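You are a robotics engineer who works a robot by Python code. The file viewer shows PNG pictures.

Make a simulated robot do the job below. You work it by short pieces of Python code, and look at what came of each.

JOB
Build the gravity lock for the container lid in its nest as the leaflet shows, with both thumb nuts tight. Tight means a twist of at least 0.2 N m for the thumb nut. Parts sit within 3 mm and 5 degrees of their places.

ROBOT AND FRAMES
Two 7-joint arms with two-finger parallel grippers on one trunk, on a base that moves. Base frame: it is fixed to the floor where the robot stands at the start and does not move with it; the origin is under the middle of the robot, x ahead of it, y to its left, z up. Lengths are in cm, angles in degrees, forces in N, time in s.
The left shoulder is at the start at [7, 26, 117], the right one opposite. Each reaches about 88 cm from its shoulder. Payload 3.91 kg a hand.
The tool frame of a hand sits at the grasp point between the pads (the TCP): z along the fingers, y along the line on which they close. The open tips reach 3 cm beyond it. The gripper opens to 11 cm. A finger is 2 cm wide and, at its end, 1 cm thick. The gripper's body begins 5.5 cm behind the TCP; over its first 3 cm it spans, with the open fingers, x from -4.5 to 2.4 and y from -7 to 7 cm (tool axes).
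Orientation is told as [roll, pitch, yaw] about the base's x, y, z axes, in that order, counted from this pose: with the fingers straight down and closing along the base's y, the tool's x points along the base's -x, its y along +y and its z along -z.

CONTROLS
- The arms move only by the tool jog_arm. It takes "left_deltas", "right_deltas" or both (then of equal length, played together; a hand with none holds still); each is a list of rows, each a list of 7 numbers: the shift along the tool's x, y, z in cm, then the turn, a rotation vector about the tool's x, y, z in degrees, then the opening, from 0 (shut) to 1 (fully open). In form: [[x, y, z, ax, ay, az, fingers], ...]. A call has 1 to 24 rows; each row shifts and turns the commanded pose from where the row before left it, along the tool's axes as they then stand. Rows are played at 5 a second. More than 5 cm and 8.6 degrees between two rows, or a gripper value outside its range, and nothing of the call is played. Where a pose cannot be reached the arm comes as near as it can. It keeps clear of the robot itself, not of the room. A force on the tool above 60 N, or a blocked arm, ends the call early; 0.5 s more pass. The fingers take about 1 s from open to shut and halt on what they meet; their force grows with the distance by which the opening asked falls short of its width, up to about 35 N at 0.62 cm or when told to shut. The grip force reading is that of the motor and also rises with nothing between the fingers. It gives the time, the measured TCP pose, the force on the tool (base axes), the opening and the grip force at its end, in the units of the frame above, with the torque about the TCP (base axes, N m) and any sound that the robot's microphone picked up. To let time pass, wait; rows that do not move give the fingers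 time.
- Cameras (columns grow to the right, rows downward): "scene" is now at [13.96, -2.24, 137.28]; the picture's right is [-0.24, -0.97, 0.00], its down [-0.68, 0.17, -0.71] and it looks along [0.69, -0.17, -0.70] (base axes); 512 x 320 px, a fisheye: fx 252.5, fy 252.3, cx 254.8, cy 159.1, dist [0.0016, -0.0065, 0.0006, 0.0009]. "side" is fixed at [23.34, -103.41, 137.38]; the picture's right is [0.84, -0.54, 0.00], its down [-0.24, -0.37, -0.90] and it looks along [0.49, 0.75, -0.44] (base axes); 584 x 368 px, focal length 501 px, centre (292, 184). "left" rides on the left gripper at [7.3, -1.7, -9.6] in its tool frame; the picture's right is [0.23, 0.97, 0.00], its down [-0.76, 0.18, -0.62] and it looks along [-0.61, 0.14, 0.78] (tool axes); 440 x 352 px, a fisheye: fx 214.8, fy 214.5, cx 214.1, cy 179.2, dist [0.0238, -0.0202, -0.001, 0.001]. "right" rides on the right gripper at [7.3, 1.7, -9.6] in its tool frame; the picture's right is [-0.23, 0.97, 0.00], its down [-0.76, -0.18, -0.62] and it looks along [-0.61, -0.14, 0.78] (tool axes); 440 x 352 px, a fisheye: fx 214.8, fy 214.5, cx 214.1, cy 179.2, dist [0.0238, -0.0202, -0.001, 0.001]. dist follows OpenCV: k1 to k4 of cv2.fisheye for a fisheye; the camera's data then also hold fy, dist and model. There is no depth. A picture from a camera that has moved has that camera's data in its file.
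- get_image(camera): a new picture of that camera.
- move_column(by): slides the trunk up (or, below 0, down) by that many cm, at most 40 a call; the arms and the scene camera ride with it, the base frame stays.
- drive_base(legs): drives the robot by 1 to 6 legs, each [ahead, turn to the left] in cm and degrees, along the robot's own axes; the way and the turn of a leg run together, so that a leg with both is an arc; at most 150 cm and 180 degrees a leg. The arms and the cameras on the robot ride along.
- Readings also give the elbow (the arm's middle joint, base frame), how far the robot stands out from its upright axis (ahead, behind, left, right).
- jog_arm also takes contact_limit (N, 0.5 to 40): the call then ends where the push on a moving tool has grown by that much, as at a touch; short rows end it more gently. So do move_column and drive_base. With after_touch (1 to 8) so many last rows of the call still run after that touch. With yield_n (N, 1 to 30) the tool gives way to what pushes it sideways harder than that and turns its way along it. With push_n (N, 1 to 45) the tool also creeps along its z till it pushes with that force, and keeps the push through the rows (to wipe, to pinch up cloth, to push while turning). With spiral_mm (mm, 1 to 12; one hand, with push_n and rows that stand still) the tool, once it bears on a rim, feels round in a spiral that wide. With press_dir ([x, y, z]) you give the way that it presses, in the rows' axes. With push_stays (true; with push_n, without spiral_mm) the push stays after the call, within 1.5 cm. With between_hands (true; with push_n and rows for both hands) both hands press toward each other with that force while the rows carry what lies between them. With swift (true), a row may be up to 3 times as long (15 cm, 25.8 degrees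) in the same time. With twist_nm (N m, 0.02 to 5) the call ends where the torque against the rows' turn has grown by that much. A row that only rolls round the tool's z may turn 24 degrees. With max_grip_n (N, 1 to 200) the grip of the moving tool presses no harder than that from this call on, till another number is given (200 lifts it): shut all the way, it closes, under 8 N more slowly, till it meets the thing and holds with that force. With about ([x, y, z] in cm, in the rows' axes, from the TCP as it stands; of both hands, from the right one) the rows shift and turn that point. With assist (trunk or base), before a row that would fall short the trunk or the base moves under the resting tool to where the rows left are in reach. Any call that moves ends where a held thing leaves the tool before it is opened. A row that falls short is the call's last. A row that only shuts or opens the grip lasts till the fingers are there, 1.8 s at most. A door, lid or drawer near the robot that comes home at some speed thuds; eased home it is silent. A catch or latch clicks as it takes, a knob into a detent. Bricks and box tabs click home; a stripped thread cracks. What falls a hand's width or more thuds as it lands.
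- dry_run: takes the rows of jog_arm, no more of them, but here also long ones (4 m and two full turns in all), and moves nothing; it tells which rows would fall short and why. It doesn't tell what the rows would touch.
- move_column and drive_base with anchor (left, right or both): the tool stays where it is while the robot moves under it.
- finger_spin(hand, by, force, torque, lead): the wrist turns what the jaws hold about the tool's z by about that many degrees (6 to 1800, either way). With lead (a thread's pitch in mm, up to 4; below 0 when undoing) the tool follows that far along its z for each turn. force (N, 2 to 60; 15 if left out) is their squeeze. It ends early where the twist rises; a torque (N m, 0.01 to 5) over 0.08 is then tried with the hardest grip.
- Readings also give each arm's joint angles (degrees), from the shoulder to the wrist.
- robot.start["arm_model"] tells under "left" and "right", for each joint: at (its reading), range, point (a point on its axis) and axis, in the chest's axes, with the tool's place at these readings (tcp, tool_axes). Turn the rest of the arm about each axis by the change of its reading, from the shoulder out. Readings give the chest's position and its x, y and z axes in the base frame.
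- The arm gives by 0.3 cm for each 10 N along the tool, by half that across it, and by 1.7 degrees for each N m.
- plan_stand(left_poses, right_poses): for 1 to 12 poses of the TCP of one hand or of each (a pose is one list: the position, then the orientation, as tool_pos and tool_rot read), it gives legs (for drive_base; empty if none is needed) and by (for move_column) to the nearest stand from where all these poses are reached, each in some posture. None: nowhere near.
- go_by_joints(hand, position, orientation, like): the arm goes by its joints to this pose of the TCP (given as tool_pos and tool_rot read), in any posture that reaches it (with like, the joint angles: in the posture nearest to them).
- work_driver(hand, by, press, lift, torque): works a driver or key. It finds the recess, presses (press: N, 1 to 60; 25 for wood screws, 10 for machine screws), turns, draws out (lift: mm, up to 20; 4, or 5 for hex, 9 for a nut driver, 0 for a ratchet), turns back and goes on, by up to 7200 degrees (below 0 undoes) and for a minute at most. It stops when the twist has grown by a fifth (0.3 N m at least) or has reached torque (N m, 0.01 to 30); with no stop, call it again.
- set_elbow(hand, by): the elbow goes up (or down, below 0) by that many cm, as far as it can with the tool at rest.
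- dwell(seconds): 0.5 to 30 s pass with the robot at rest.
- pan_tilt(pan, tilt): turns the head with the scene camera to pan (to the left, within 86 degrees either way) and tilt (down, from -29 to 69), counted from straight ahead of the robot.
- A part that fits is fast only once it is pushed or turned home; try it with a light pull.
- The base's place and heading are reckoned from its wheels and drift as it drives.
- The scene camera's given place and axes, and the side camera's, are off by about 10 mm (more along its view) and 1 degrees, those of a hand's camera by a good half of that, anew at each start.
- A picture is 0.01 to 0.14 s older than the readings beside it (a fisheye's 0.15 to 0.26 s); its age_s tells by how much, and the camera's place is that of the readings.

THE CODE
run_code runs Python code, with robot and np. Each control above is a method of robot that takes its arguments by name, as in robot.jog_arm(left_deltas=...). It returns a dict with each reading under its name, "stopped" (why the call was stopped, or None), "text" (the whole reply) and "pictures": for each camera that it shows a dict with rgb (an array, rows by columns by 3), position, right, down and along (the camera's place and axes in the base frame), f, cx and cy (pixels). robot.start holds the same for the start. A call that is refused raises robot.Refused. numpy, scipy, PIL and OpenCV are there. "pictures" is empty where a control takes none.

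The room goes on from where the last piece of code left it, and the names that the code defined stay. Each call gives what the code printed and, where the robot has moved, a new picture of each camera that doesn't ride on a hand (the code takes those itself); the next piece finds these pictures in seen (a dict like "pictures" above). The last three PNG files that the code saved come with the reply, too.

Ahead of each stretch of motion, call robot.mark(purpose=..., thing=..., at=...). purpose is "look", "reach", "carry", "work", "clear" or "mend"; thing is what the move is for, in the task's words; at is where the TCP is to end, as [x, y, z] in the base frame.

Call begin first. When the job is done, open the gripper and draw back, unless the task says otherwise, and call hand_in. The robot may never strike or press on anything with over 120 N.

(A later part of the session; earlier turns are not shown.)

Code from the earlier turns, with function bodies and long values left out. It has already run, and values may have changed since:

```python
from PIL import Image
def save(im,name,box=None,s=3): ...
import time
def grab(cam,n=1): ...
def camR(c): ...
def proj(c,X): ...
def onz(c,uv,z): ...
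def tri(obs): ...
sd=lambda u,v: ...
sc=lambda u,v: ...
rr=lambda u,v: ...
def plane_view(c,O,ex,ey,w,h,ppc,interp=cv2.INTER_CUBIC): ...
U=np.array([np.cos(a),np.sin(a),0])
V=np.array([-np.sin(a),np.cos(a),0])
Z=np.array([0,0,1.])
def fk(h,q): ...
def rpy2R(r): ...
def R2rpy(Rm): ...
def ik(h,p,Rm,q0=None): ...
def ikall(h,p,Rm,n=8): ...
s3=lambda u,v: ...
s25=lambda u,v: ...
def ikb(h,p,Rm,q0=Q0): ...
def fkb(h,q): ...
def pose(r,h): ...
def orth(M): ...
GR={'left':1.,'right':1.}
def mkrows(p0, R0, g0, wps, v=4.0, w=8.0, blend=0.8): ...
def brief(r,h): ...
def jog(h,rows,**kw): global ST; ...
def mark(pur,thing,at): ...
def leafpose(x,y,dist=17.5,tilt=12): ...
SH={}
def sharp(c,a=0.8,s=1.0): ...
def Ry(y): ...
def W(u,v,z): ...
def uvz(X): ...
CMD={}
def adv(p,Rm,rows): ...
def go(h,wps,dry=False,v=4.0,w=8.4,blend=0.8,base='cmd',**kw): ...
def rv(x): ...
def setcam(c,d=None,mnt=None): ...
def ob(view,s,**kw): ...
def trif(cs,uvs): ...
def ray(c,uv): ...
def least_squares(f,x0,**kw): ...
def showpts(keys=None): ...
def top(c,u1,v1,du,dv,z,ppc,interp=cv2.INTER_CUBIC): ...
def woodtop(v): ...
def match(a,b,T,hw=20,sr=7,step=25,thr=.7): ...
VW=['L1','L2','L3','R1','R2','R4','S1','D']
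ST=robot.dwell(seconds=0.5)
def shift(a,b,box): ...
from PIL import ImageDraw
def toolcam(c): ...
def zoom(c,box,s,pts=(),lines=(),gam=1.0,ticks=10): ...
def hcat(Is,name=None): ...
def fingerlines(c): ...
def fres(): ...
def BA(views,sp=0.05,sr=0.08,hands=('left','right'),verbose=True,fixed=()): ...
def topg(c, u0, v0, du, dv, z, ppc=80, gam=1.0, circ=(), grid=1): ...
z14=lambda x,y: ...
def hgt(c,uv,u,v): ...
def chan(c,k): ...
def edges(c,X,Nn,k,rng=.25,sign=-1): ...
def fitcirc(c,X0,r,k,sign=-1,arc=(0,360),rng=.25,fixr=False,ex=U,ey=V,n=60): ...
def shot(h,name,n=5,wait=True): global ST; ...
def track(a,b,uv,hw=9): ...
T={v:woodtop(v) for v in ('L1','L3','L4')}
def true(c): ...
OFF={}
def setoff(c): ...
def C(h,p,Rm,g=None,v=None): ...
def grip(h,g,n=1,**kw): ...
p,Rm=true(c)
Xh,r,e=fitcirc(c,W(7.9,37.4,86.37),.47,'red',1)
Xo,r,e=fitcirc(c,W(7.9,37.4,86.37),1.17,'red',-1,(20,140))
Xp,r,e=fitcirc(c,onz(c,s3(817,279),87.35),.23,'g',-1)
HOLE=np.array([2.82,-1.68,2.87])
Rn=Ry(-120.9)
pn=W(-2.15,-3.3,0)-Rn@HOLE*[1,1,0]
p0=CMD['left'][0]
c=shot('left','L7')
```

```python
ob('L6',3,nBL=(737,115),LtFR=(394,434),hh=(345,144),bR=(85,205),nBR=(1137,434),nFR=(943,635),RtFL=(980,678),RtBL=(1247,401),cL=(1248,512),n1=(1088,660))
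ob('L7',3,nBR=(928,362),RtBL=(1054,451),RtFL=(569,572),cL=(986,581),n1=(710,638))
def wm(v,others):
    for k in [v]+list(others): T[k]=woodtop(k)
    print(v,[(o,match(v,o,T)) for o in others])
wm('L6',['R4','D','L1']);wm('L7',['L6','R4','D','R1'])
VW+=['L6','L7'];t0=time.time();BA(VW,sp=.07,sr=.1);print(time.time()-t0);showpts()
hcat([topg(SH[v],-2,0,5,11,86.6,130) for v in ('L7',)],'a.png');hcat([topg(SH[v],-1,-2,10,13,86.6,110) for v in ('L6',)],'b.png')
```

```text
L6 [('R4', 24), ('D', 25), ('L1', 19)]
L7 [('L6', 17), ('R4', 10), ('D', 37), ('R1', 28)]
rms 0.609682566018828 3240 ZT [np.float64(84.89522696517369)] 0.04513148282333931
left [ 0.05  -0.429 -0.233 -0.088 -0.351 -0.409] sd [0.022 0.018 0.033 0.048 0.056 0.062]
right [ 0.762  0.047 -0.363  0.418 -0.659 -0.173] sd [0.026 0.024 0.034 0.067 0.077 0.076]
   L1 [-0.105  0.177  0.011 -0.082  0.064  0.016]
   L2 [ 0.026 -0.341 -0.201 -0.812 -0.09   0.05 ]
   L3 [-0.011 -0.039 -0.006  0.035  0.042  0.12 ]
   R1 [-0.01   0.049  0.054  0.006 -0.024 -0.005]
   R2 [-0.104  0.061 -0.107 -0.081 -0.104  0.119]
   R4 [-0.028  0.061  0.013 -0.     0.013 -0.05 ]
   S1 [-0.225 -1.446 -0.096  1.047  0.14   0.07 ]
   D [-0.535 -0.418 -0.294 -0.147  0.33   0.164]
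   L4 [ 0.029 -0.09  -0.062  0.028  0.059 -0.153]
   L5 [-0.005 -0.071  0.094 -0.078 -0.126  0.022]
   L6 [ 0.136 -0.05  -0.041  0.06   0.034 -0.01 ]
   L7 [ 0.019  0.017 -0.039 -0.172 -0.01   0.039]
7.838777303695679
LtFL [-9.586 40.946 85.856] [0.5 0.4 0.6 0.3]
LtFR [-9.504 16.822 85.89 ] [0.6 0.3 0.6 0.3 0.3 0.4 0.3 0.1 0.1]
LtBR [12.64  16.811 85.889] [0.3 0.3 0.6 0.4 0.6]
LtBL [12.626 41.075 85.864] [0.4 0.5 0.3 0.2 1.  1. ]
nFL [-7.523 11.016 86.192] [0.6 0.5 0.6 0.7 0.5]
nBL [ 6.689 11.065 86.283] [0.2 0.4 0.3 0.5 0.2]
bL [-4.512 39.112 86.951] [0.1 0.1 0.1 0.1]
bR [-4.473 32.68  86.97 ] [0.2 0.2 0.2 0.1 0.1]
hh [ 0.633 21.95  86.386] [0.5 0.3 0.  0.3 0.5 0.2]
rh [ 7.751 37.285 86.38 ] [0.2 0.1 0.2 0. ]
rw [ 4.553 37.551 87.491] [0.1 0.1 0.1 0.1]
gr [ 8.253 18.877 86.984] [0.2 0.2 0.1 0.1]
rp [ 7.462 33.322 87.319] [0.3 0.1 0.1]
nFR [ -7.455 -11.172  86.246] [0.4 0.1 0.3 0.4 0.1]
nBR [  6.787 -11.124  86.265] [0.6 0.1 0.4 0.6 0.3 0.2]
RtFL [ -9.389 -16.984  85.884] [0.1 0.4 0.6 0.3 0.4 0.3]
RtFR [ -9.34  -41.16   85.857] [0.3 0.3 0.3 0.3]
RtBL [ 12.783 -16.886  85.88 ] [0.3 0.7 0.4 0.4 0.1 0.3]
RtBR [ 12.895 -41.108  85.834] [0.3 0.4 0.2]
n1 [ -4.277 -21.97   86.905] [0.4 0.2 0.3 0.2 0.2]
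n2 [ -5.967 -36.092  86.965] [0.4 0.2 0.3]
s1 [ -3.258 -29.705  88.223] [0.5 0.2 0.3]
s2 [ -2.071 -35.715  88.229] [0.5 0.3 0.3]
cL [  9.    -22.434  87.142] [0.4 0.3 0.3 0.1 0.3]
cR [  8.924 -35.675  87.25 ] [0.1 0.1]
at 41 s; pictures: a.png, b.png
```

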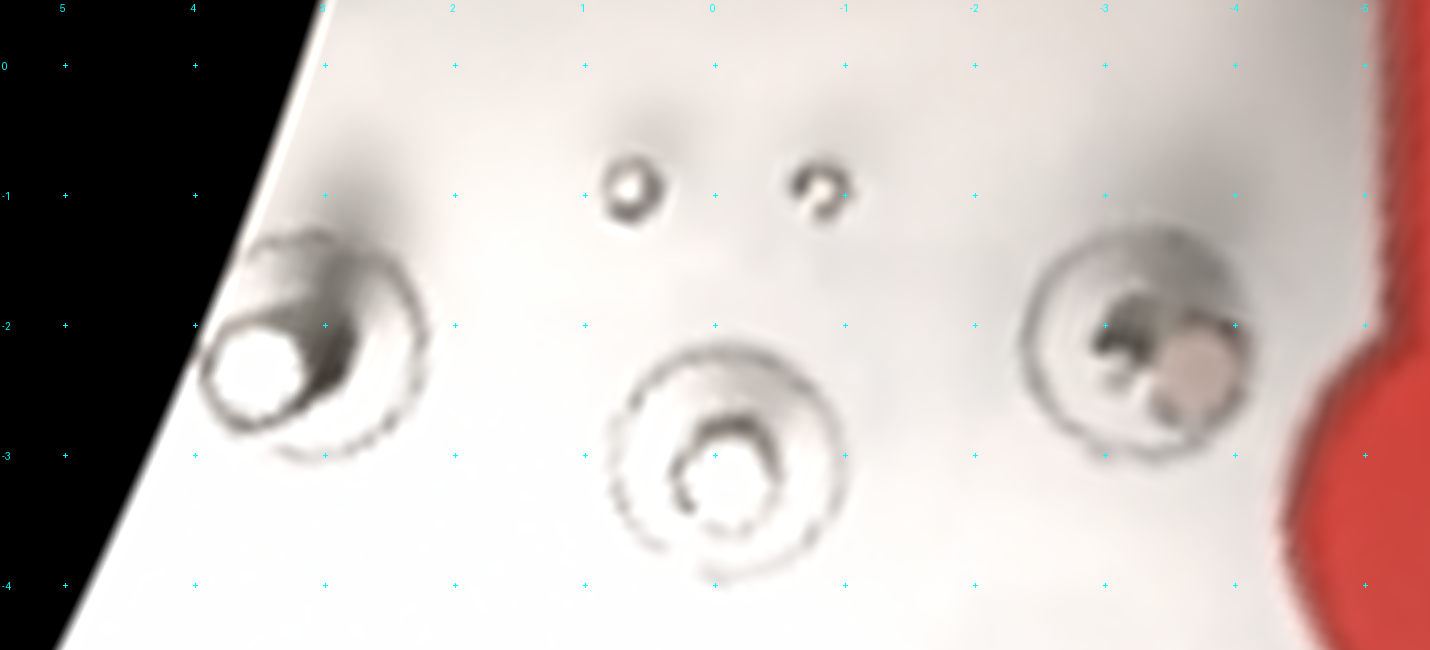

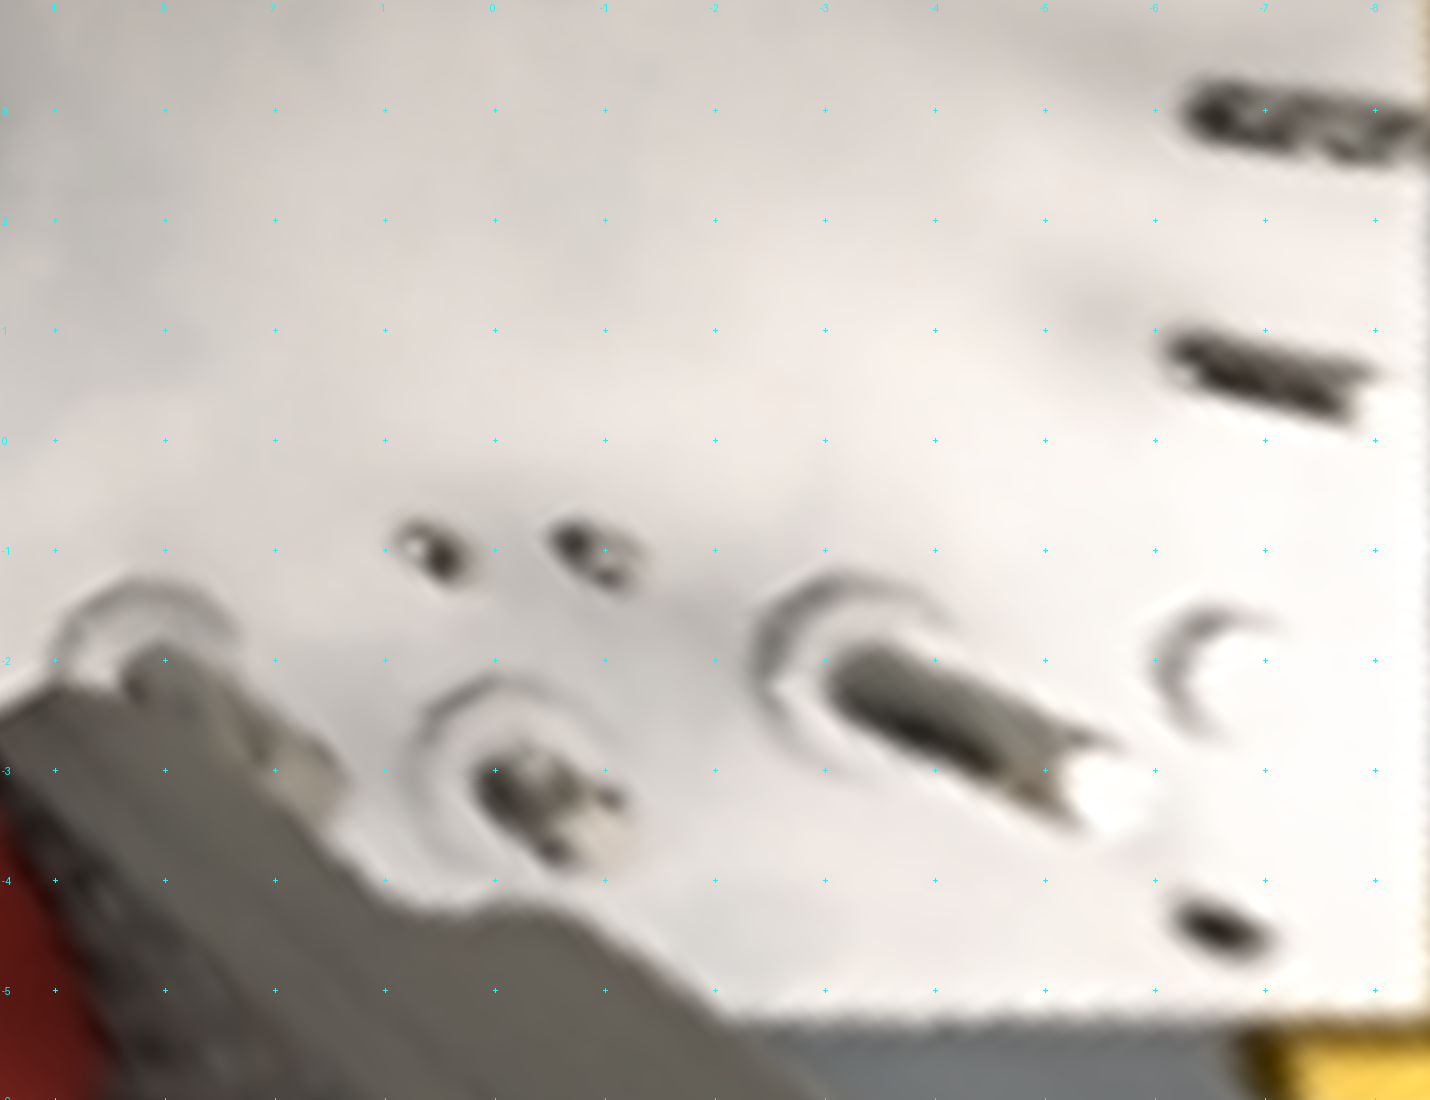

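```python
PIN={'red':(-2.13,-3.27),'hook':(-2.15,3.12),'key':(-3.05,-0.09),'green':(0.78,-6.38),'studL':(2.98,6.58),'studR':(2.98,-6.65)}
def toolpt(c,uv,zt):
    t=toolcam(c);d=ray(t,uv)[0];return t['position']+d*(zt-t['position'][2])/d[2]
def toolcirc(c,X,r,k,sign,**kw): return fitcirc(toolcam(c),X,r,k,sign,ex=np.array([1.,0,0]),ey=np.array([0,1.,0]),**kw)
def toolview(c,x0,y0,dx,dy,z,ppc=100,gam=1.,circ=()):
    t=toolcam(c);x1=x0+dx/2;y1=y0-dy/2
    I=Image.fromarray((255*(plane_view(t,[x1,y1,z],[0,1,0],[-1,0,0],dy,dx,ppc)/255)**gam).astype(np.uint8));D=ImageDraw.Draw(I)
    for x in np.arange(np.ceil(x1-dx),x1):
        D.text((2,(x1-x)*ppc-5),'x%g'%x,fill='cyan')
        for y in np.arange(np.ceil(y1),y1+dy):
            a,b=(y-y1)*ppc,(x1-x)*ppc;D.line([a-2,b,a+2,b],fill='cyan');D.line([a,b-2,a,b+2],fill='cyan');D.text((a-5,2),'y%g'%y,fill='cyan')
    for cc in circ:
        th=np.linspace(0,2*np.pi,41);X=np.c_[cc[0]+cc[2]*np.cos(th),cc[1]+cc[2]*np.sin(th),th*0+cc[3]];X=t['position']+(X-t['position'])*(z-t['position'][2])/(cc[3]-t['position'][2])
        D.line([((y-y1)*ppc,(x1-x)*ppc) for x,y,_ in X],fill=(0,255,0))
    return I
c=SH['L7'];print(toolcirc(c,HOLE,.46,'red',1),toolcirc(SH['L6'],HOLE,.46,'red',1),toolcirc(SH['L5'],HOLE,.46,'red',1))
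print(toolcirc(c,HOLE+[0,0,.4],.4,'g',-1),toolcirc(SH['L6'],HOLE+[0,0,.4],.4,'g',-1))
setoff(c)
HOLE=np.array([2.84,-1.68,2.87])
pn=W(*PIN['red'],0)-Rn@HOLE*[1,1,0]
OFF['left']=(OFF['left'][0]*.5,np.eye(3))
go('left',[C('left',pn+93.05*Z,Rn,0)],v=2)
c=shot('left','L8');save(c,'a.png',None,3);print(uvz(pn))
NC=[(*PIN['hook'],.87,86.6),(*PIN['key'],.87,86.6),(*PIN['red'],.87,86.6),(*PIN['red'],.3,88.9),(*PIN['hook'],.3,88.9),(-.93,.63,.18,87.05),(-.92,-.79,.18,87.05)]
hcat([topg(c,-2,-.5,5,11,86.6,130,circ=NC)],'b.png')
```

```text
(array([ 2.819, -1.69 ,  2.87 ]), np.float64(0.5126047866882331), np.float64(0.03328132169239422)) (array([ 2.787, -1.771,  2.87 ]), np.float64(0.4436115705338974), np.float64(0.050298416571289285)) (array([ 2.823, -1.688,  2.87 ]), np.float64(0.45748712891831245), np.float64(0.015182025811163685))
(array([ 2.784, -1.681,  3.27 ]), np.float64(0.3372183556640658), np.float64(0.027073178770274053)) (array([ 2.784, -1.688,  3.27 ]), np.float64(0.3352612761031701), np.float64(0.027768090225350043))
   true [-2.46  -7.304 97.291] [  -0.117    0.05  -115.761] off [0.018 0.296 0.209]
t 42.2 left pos [63.31, -30.49, 93.07] rot [-0.1, 0.2, -115.8] F [0.0, 0.1, -2.6] T [-0.01, 0.0, -0.03] w 3.5 gf 34.6 q [107.6, -12.4, -109.6, 86.9, -67.6, 18.5, 67.3] chest z 116.89 stopped: None
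    left joints allow a turn about the tool's z of : [160.0, -110.0]
   uvz [-2.104 -6.421 93.07 ] meas-cmd [ 0.02   0.005 -0.085] [ 0.224  0.004 -0.3  ]
   rest left [-2.105 -6.43  93.09 ] [-0.2, 0.2, -115.8] F [0.26, 0.06, -1.98] T [-0.01, 0.04, -0.01] w 3.5
[-2.147 -6.57   0.   ]
at 43 s; pictures: scene, side, a.png, b.png
```

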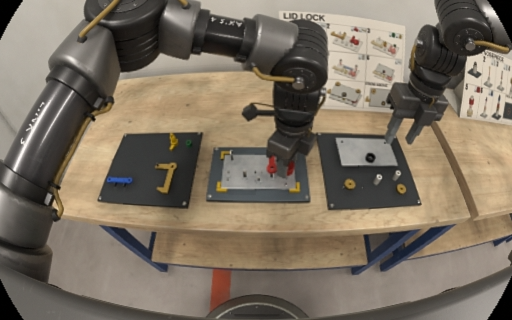

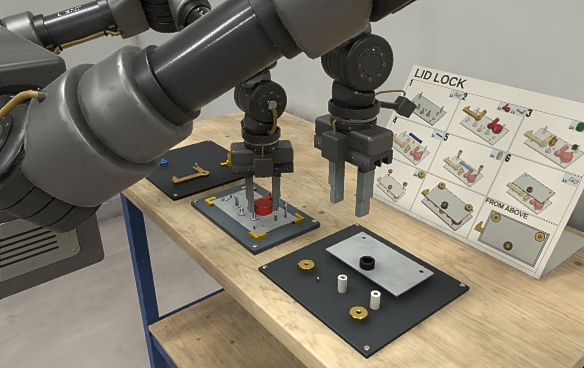

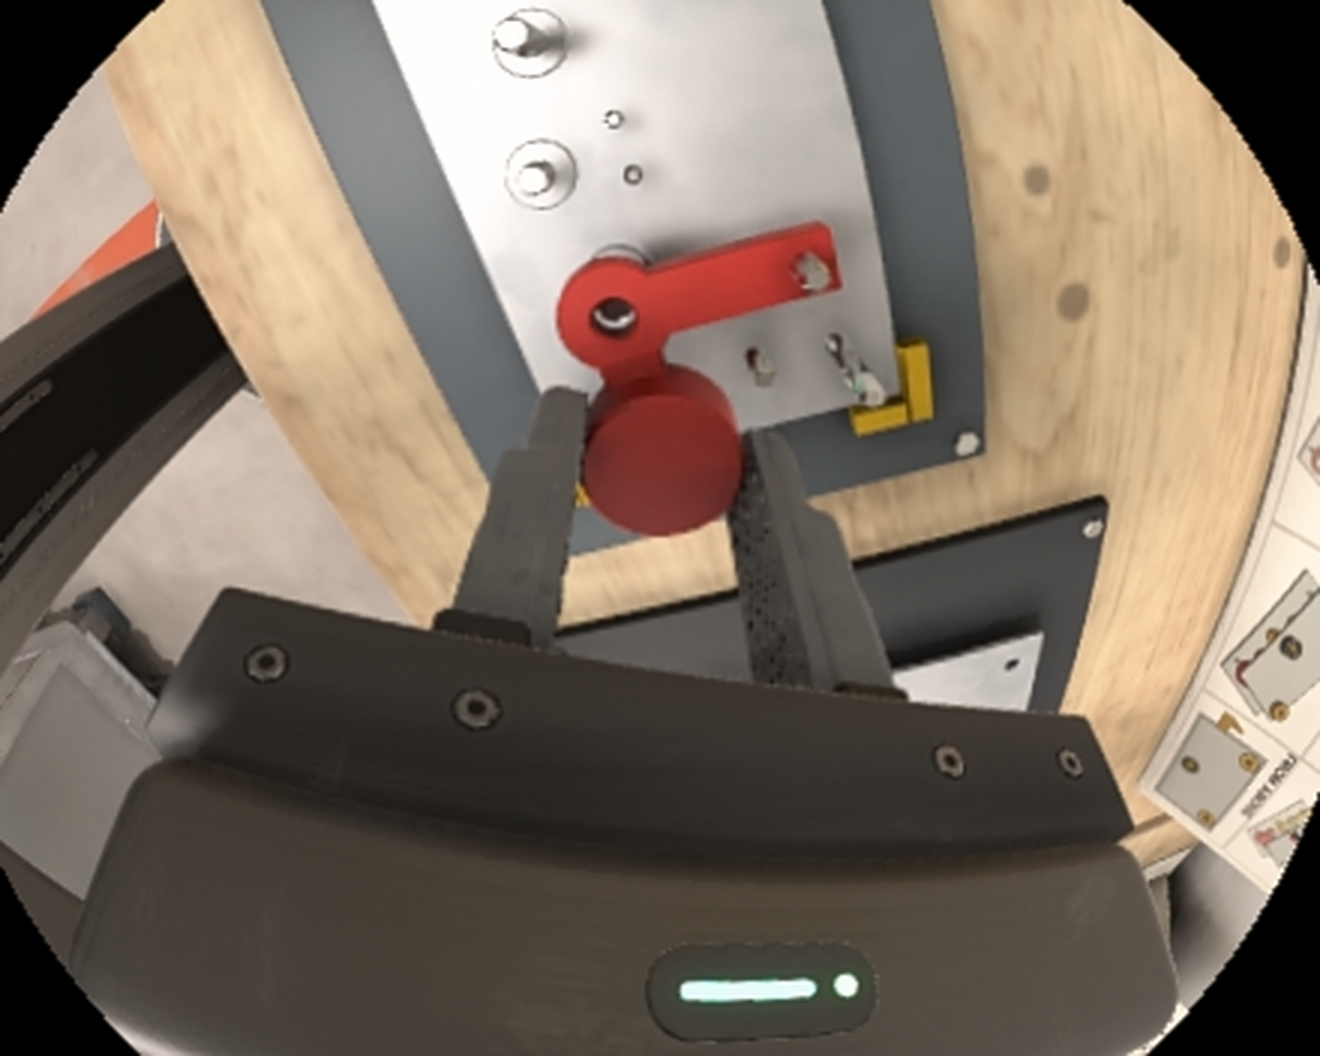

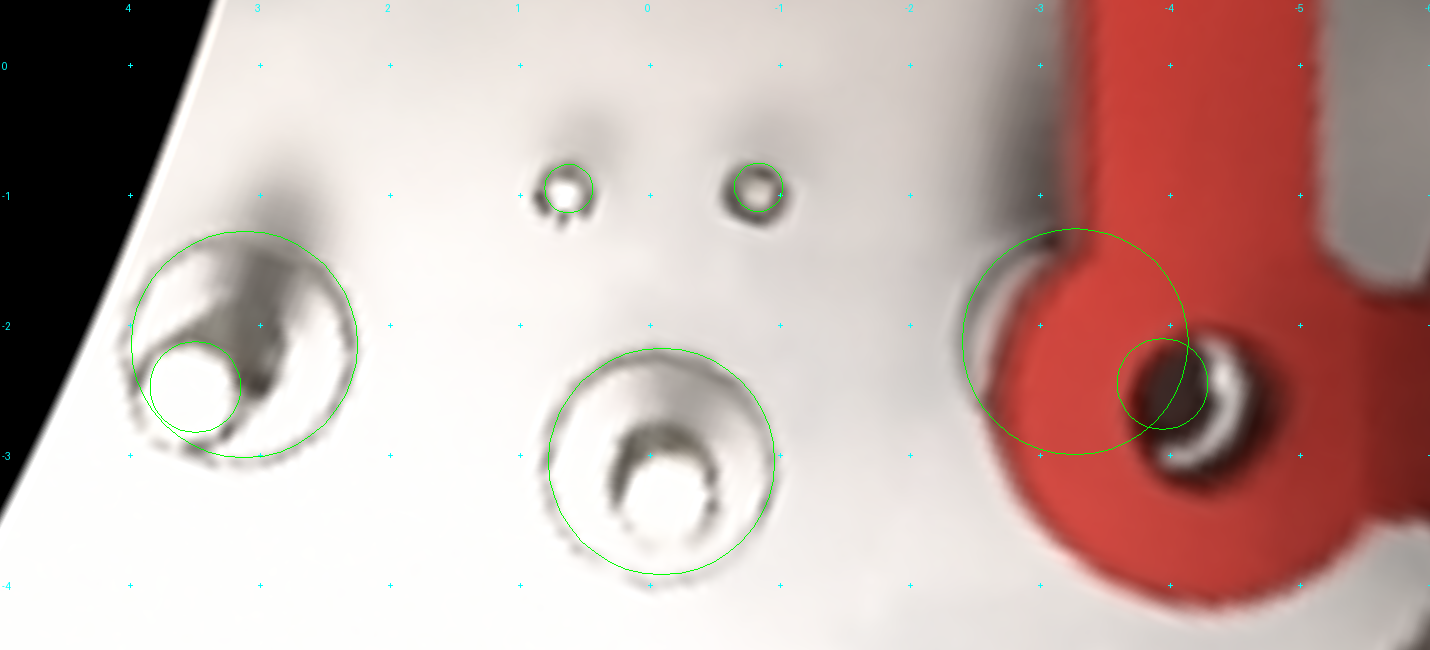

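```python
DD={'left':.04*U-.02*V,'right':np.zeros(3)}
def now(h):
    p,Rm=pose(ST,h);return p+DD[h],Rm
def held(h,X):
    p,Rm=now(h);return uvz(p+Rm@X)
def nudge(h,steps,**kw):
    # steps: list of (du,dv,dz[,dyaw]) in bench axes
    p,Rm=CMD[h] if h in CMD else pose(ST,h);rows=[];RR=Rm
    for s in steps:
        w=RR.T@(Z*(s[3] if len(s)>3 else 0))
        rows.append([float(x) for x in np.r_[RR.T@(s[0]*U+s[1]*V+s[2]*Z),w,GR[h]]]);RR=RR@rv(w)
    r=jog(h,rows,**kw);CMD[h]=adv(p,Rm,rows)
    print('   tcp',uvz(now(h)[0]),'meas-cmd',pose(r,h)[0]-CMD[h][0])
    if r['stopped']: CMD.pop(h)
    return r
hh=held('left',HOLE+[0,0,.8]);print(hh)
e=np.array(PIN['red'])-hh[:2];print(e)
nudge('left',[(e[0],e[1],-.25,.2)],contact_limit=3)
print(held('left',HOLE+[0,0,.8]))
```

```text
[-2.035 -3.133 89.436]
[-0.095 -0.137]
t 43.5 left pos [63.21, -30.67, 92.98] rot [-0.1, 0.1, -115.2] F [0.2, 0.1, -2.3] T [-0.03, 0.0, -0.01] w 3.5 gf 35.1 q [107.4, -12.6, -109.5, 86.6, -67.7, 18.4, 67.8] chest z 116.89 stopped: None
    left joints allow a turn about the tool's z of : [160.0, -110.0]
   tcp [-2.18 -6.61 92.98] meas-cmd [ 0.002 -0.03   0.075]
[-2.183 -3.302 89.318]
at 43 s; pictures: scene, side
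```

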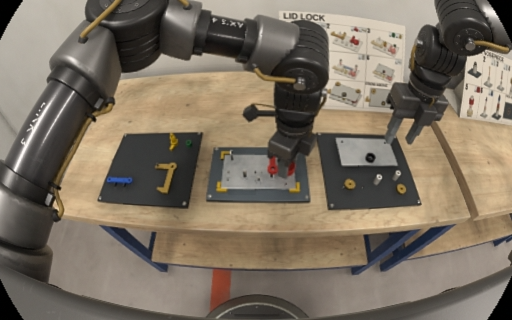

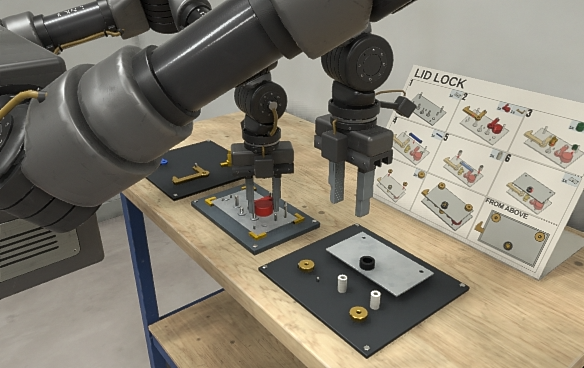

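```python
nudge('left',[(.03,.02,-.25)]+[(0,0,-.2)]*4+[(0,0,-.35)]*4+[(0,0,-.15)]*3,contact_limit=4)
print(held('left',HOLE+[0,0,.8]))
c=shot('left','L9');print(held('left',HOLE+[0,0,.8]))
hcat([topg(c,-1,-2,9,13,86.6,110,circ=NC)],'b.png')
```

```text
t 46.4 left pos [63.2, -30.66, 90.48] rot [-0.1, 0.1, -115.2] F [0.6, -0.6, -2.6] T [0.0, -0.03, -0.05] w 3.5 gf 34.9 q [104.6, -13.1, -111.1, 85.9, -66.7, 16.0, 67.5] chest z 116.88 stopped: stopped in row 12 (left hand): the force on the tool changed by as much as was asked; the commanded pose now lies on the row's line, as far along as the tool got
    left joints allow a turn about the tool's z of : [150.0, -110.0]
    stopped in row 12 (left hand) : the force on the tool changed by as much as was asked; the commanded pose now lies on the row's line, as far along as the tool got
   tcp [-2.189 -6.599 90.48 ] meas-cmd [-0.036 -0.043  0.475]
[-2.192 -3.291 86.818]
   rest left [-2.219 -6.58  90.49 ] [-0.1, 0.1, -115.2] F [0.12, -0.18, -1.77] T [-0.05, 0.01, 0.01] w 3.5
[-2.182 -3.292 86.828]
at 47 s; pictures: scene, side, b.png
```

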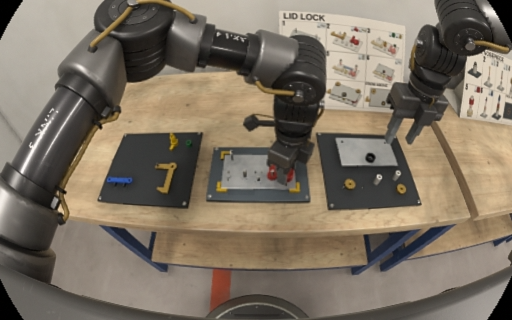

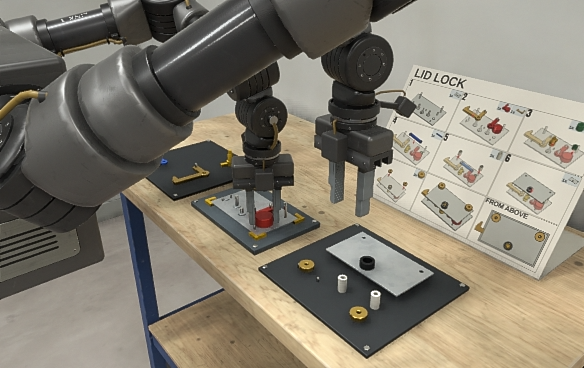

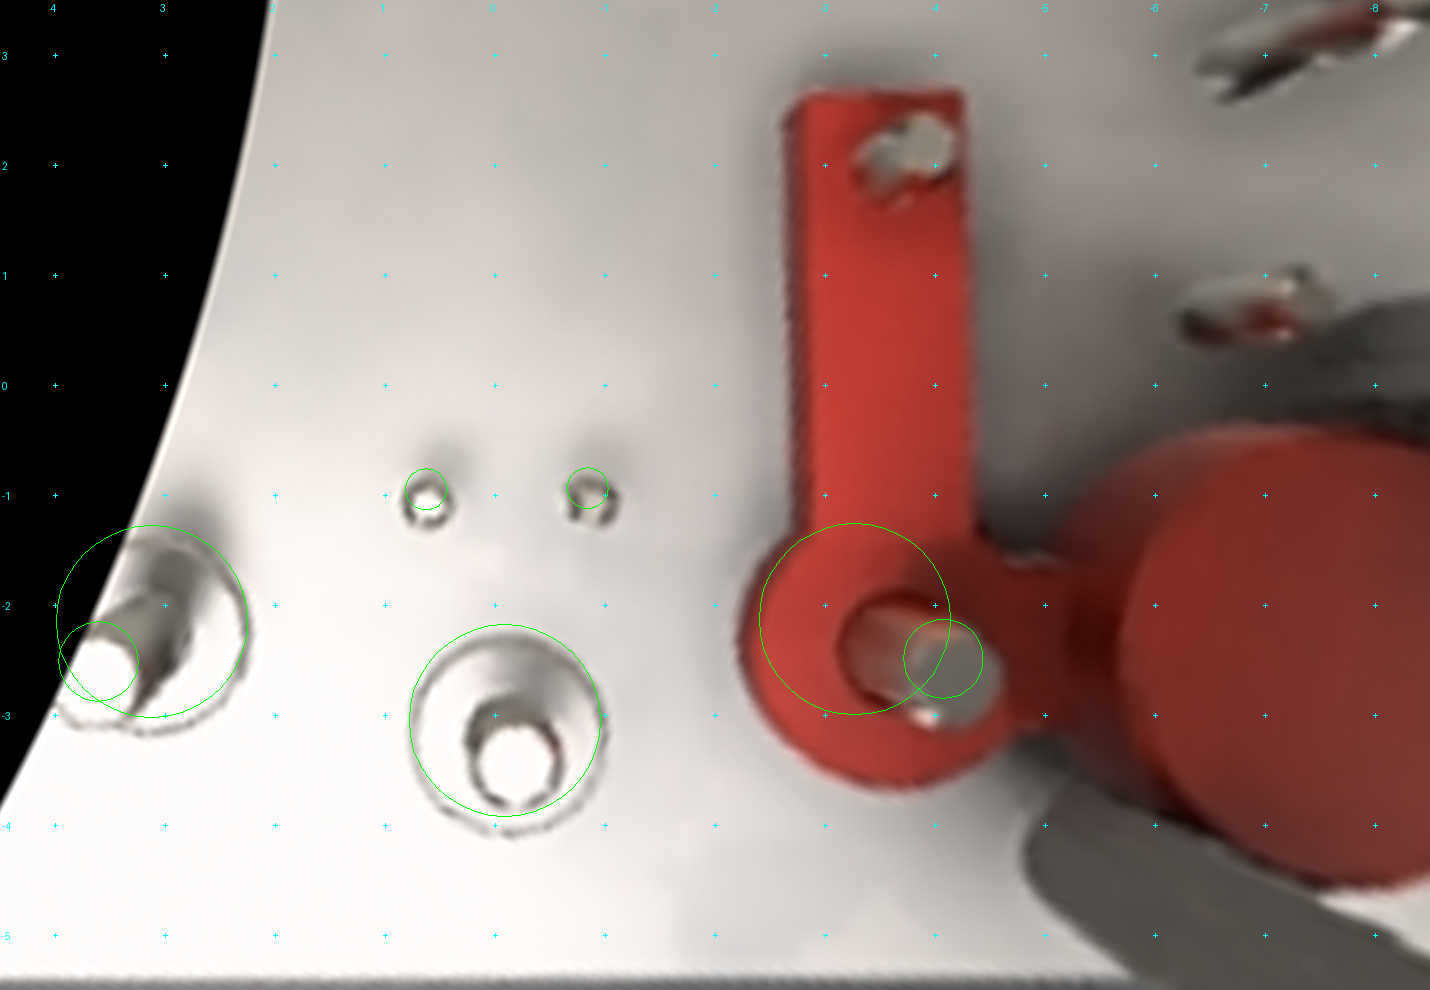

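```python
nudge('left',[(0,0,-.12)])
p0=CMD['left'][0]
mark('clear','red weight',p0+5*Z)
grip('left',0.39)
go('left',[(p0+2.2*Z,None,0.39,1.5),(p0+5*Z+1.5*V,Ry(-129),0.39)])
c=shot('left','L10')
NC2=NC+[(PIN['red'][0]+4,PIN['red'][1],.22,88.4),(*PIN['green'],.2,87.85),(*PIN['studR'],.25,89.9),(*PIN['studL'],.25,89.9)]
hcat([topg(c,-1,-1,11,16,86.6,90,circ=NC2)],'a.png')
hcat([topg(SH['L6'],-3,23.5,11,8,86.35,90),topg(SH['L5'],-3,23.5,11,8,86.35,90)],'b.png')
```

```text
t 47.1 left pos [63.22, -30.66, 90.48] rot [-0.1, 0.1, -115.2] F [-0.1, 0.1, 0.4] T [0.02, -0.01, 0.02] w 3.5 gf 35.0 q [104.5, -13.1, -111.1, 85.8, -66.7, 16.0, 67.5] chest z 116.89 stopped: None
    left joints allow a turn about the tool's z of : [150.0, -110.0]
   tcp [-2.169 -6.601 90.48 ] meas-cmd [0.01 0.   0.11]
t 47.9 left pos [63.3, -30.69, 90.17] rot [0.1, -0.2, -115.3] F [-1.1, 0.3, -0.3] T [0.03, 0.0, -0.01] w 4.34 gf 0.4 q [104.3, -12.8, -111.0, 86.0, -66.5, 15.6, 67.5] chest z 116.89 stopped: None
    left_mean force : [0.01, 0.31, 0.19]
    right_mean force : [0.03, 0.2, 0.27]
    left joints allow a turn about the tool's z of : [150.0, -110.0]
t 49.1 left pos [62.88, -29.02, 95.47] rot [0.2, 0.0, -123.7] F [-0.5, 0.8, 0.6] T [-0.01, 0.02, -0.01] w 4.3 gf 0.1 q [110.2, -9.2, -107.9, 90.9, -68.1, 19.5, 60.4] chest z 116.89 stopped: None
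    left joints allow a turn about the tool's z of : [190.0, -110.0]
   uvz [-2.393 -4.917 95.47 ] meas-cmd [-0.189  0.147  0.1  ] [-0.111 -0.166 -0.1  ]
   rest left [-2.386 -4.947 95.43 ] [0.3, -0.1, -123.7] F [-0.01, 0.39, 0.33] T [-0.02, 0.0, -0.02] w 4.3
at 50 s; pictures: scene, side, a.png, b.png
```

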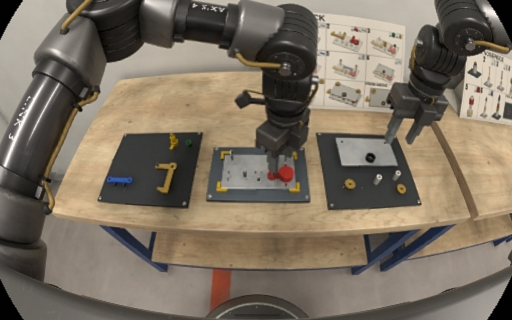

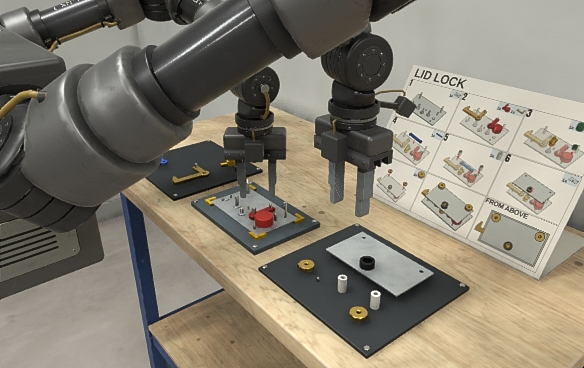

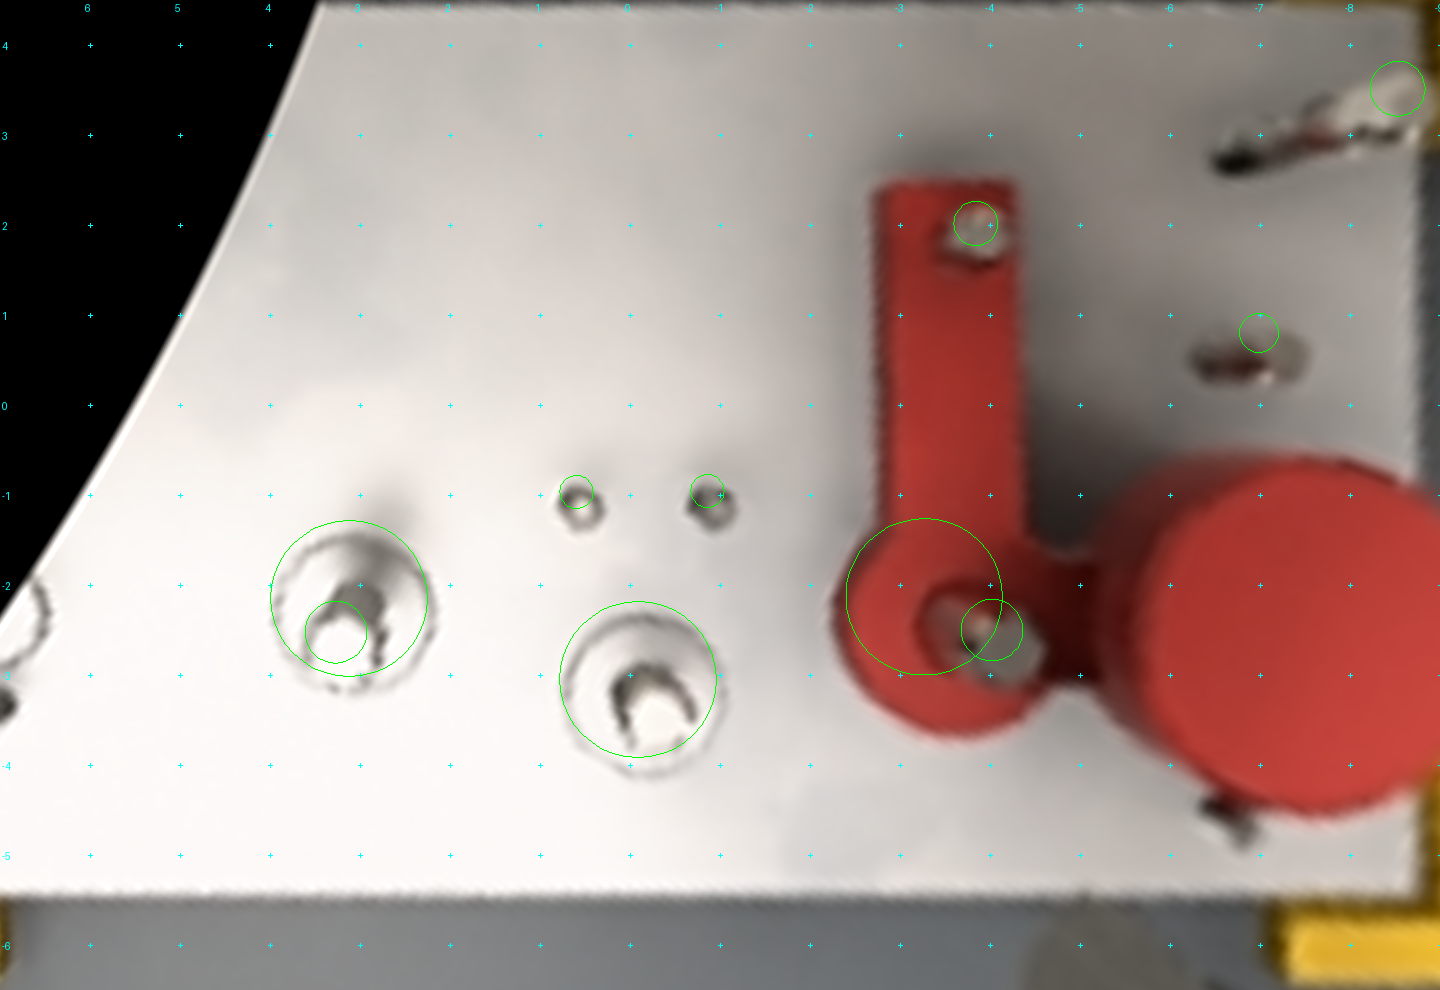

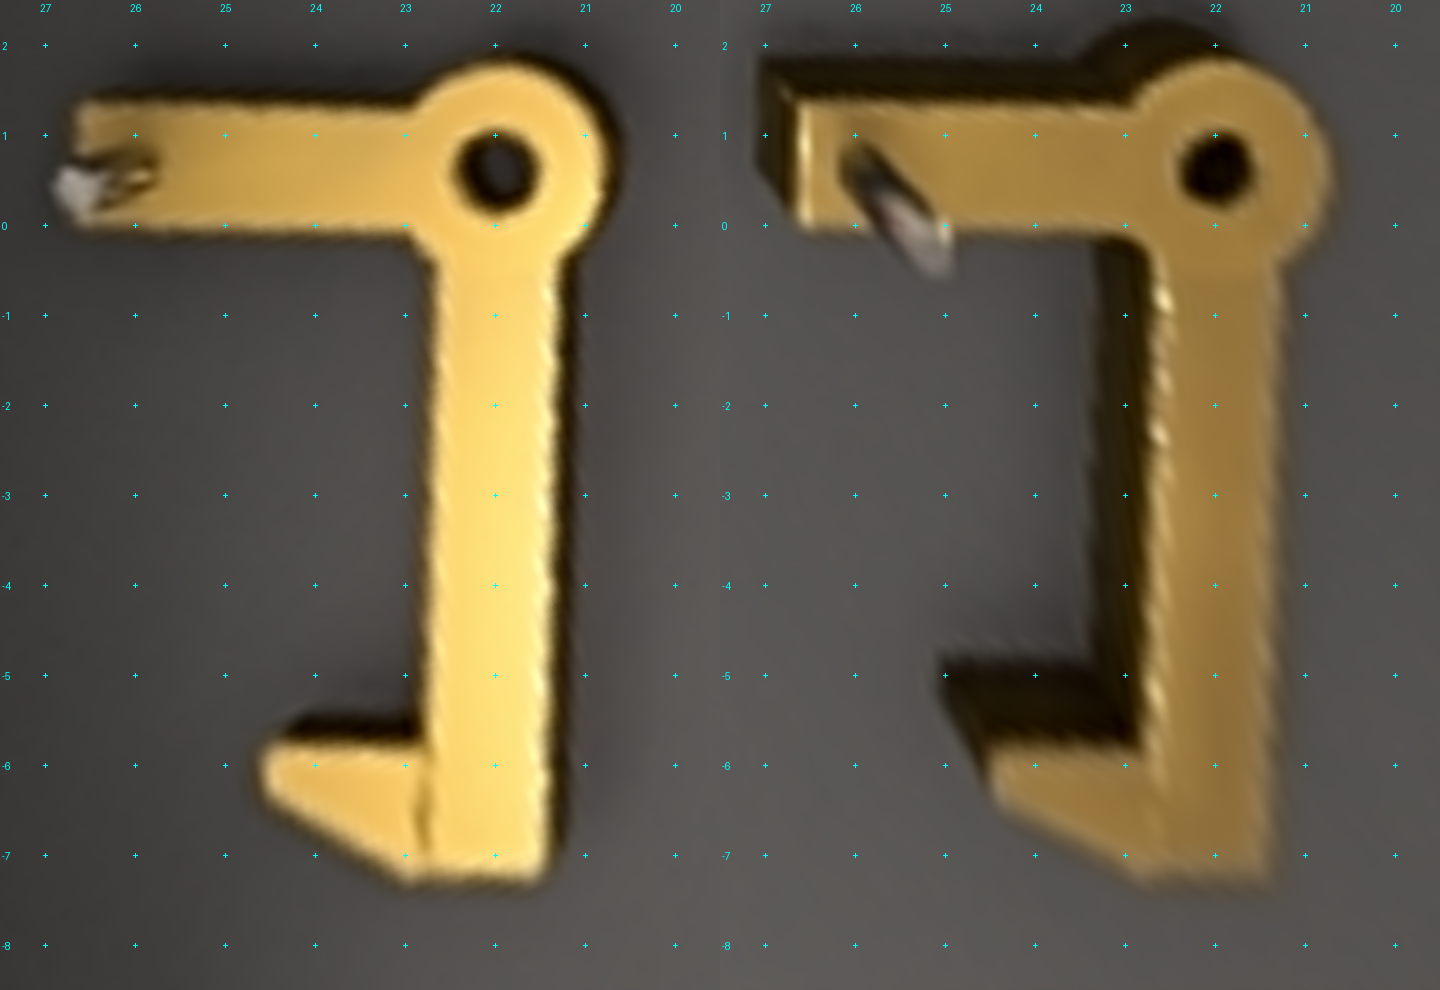

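```python
mark('reach','hook lever',W(-1.8,22,88.75))
go('left',[(W(-1.8,17,95.5),Ry(-172),0.3),(W(-1.8,22.05,92.5),Ry(-181.1),0.27),(W(-1.8,22.05,90.6),Ry(-181.1),0.27,1.5)])
c=shot('left','L11')
X,r,e=fitcirc(c,W(.63,21.95,86.35),1.17,'gold',-1,(-130,40));print(uvz(X),r,e)
X,r,e=fitcirc(c,W(.63,21.95,86.35),.46,'gold',1);print(uvz(X),r,e)
save(c,'a.png',None,2.5)
hcat([topg(c,-2,23,9,9,86.35,110,circ=[(.63,21.95,.46),(.63,21.95,1.18),(.7,25.95,.22,87.35)])],'b.png')
```

```text
t 52.0 left pos [60.9, -2.16, 90.61] rot [0.2, 0.0, -175.9] F [0.0, -0.1, 0.4] T [-0.01, 0.01, 0.01] w 3.0 gf 0.1 q [111.6, 27.0, -123.8, 116.3, -60.5, 7.1, -7.3] chest z 116.9 stopped: None
    left joints allow a turn about the tool's z of : [170.0, -180.0]
   uvz [-1.837 22.011 90.61 ] meas-cmd [-0.033 -0.043  0.01 ] [-0.199 -0.015 -0.2  ]
   rest left [-1.858 22.002 90.64 ] [0.2, 0.0, -175.9] F [-0.2, -0.05, -0.23] T [0.01, 0.02, 0.01] w 3.0
[ 0.615 21.896 86.35 ] 1.196849906934709 0.008589485559441879
[ 0.624 21.903 86.35 ] 0.44446110712051273 0.01678677998787109
at 52 s; pictures: scene, side, a.png, b.png
```

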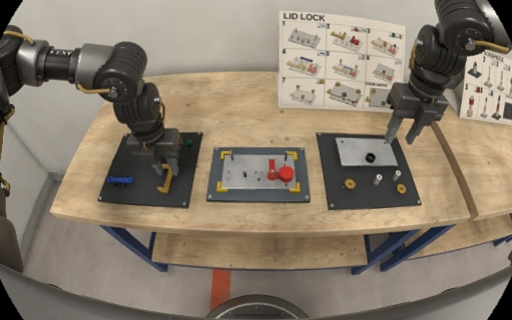

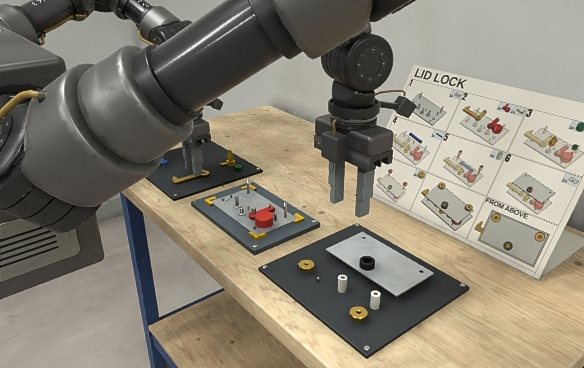

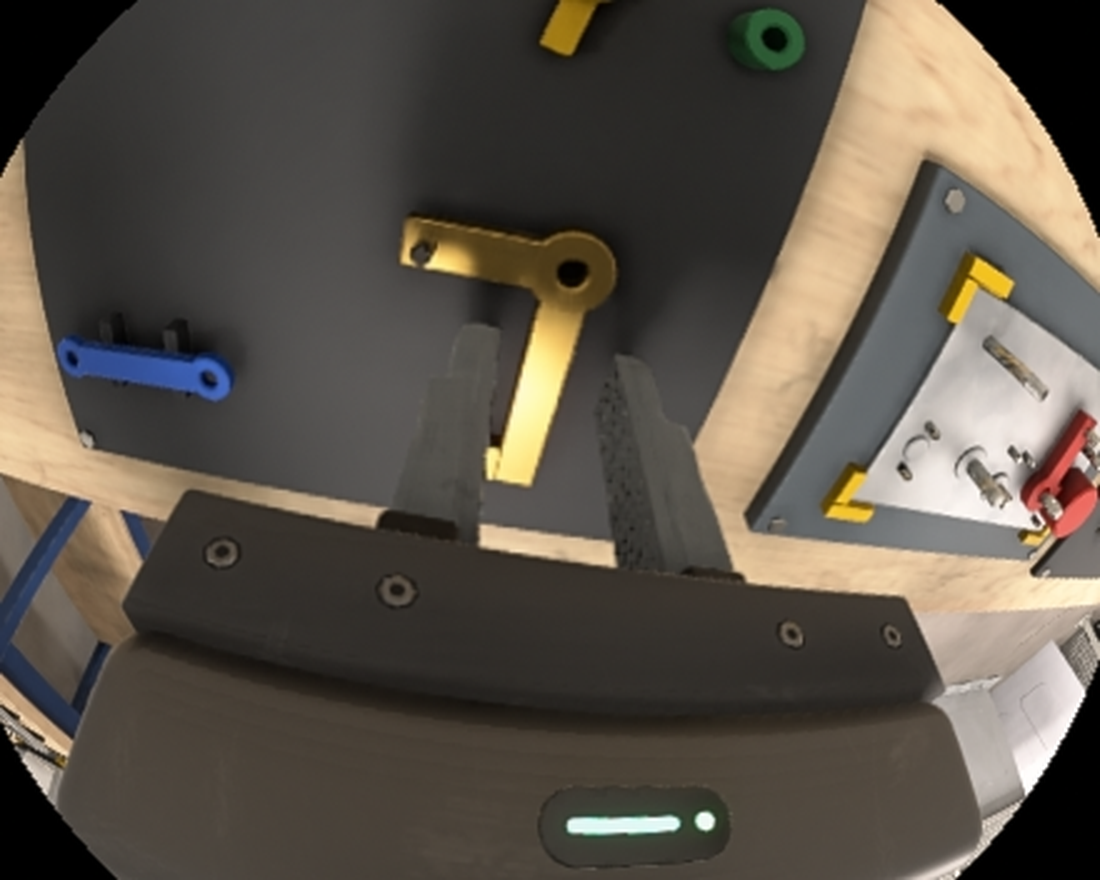

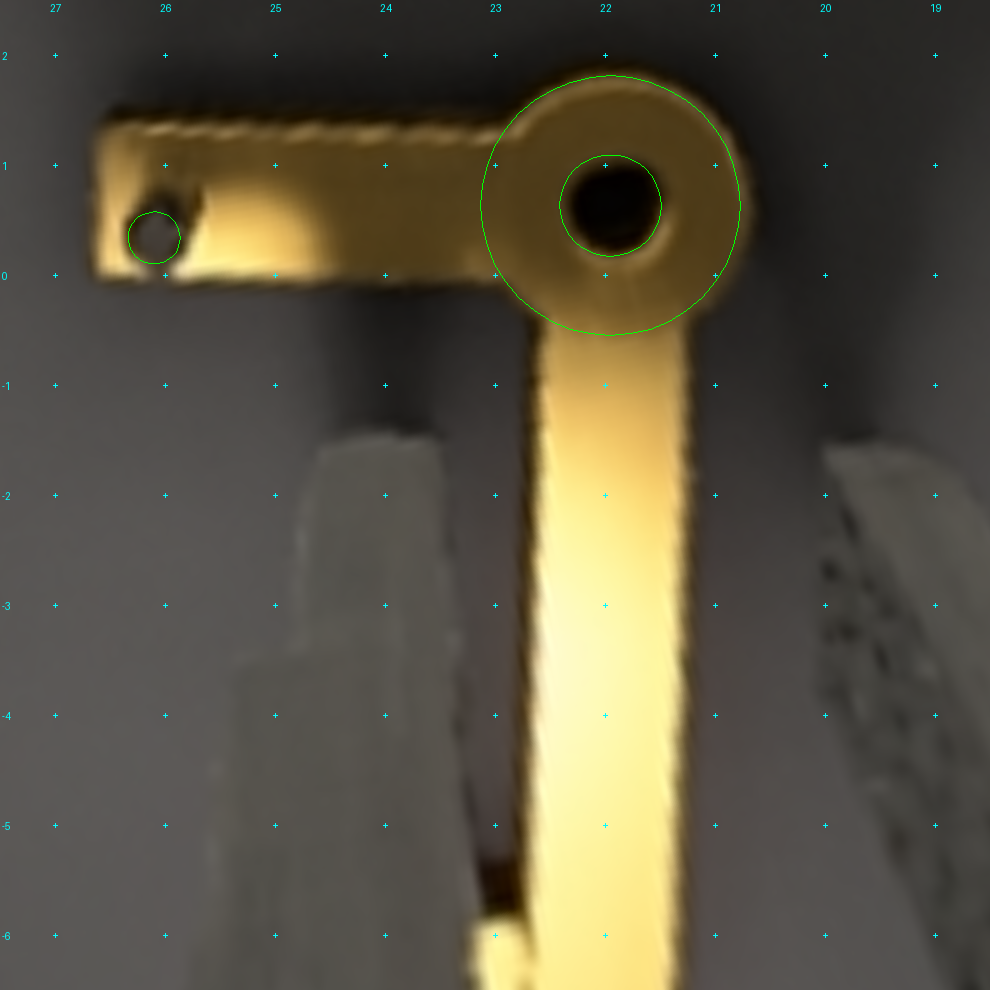

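```python
DD['left']=np.zeros(3)
GR['left']=0.23
nudge('left',[(.06,-.05,-.7),(0,0,-.7),(0,0,-.45)],contact_limit=4)
grip('left',0)
c=shot('left','L12');p,Rm=true(c)
X,r,e=fitcirc(c,W(.63,21.92,86.35),1.17,'gold',-1,(-130,40));print(uvz(X),r,e,Rm.T@(X-p))
X,r,e=fitcirc(c,W(.63,21.92,86.35),.46,'gold',1);print(uvz(X),r,e,Rm.T@(X-p))
hcat([topg(c,-2,23,9,9,86.35,110,circ=[(.63,21.95,.46),(.63,21.95,1.18),(.7,25.95,.22,87.35)])],'b.png')
```

```text
t 53.5 left pos [60.96, -2.12, 88.79] rot [0.1, 0.0, -175.9] F [-0.4, 0.1, 1.8] T [0.07, 0.03, 0.01] w 2.52 gf 0.1 q [109.2, 26.5, -124.4, 115.1, -59.9, 5.2, -7.9] chest z 116.9 stopped: None
    left joints allow a turn about the tool's z of : [160.0, -180.0]
   tcp [-1.773 22.045 88.79 ] meas-cmd [-0.037  0.041  0.04 ]
t 54.3 left pos [60.96, -2.12, 88.83] rot [-0.1, 0.1, -175.8] F [-0.2, 1.2, 5.6] T [0.11, 0.05, -0.03] w 1.35 gf 35.0 q [109.3, 26.3, -124.4, 114.9, -60.0, 5.3, -7.9] chest z 116.94 stopped: None
    left_mean force : [0.15, 0.77, 3.89]
    right_mean force : [0.09, 0.03, -0.08]
    left joints allow a turn about the tool's z of : [160.0, -180.0]
   rest left [-1.773 22.045 88.83 ] [-0.1, 0.1, -175.8] F [-0.54, 1.33, 4.31] T [0.1, 0.16, -0.02] w 1.35
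[ 0.561 21.972 86.35 ] 1.1837229579400217 0.009246348918772945 [2.331 0.028 2.484]
[ 0.563 21.999 86.35 ] 0.4371798286495583 0.01043692533609212 [2.332 0.001 2.484]
at 55 s; pictures: scene, side, b.png
```

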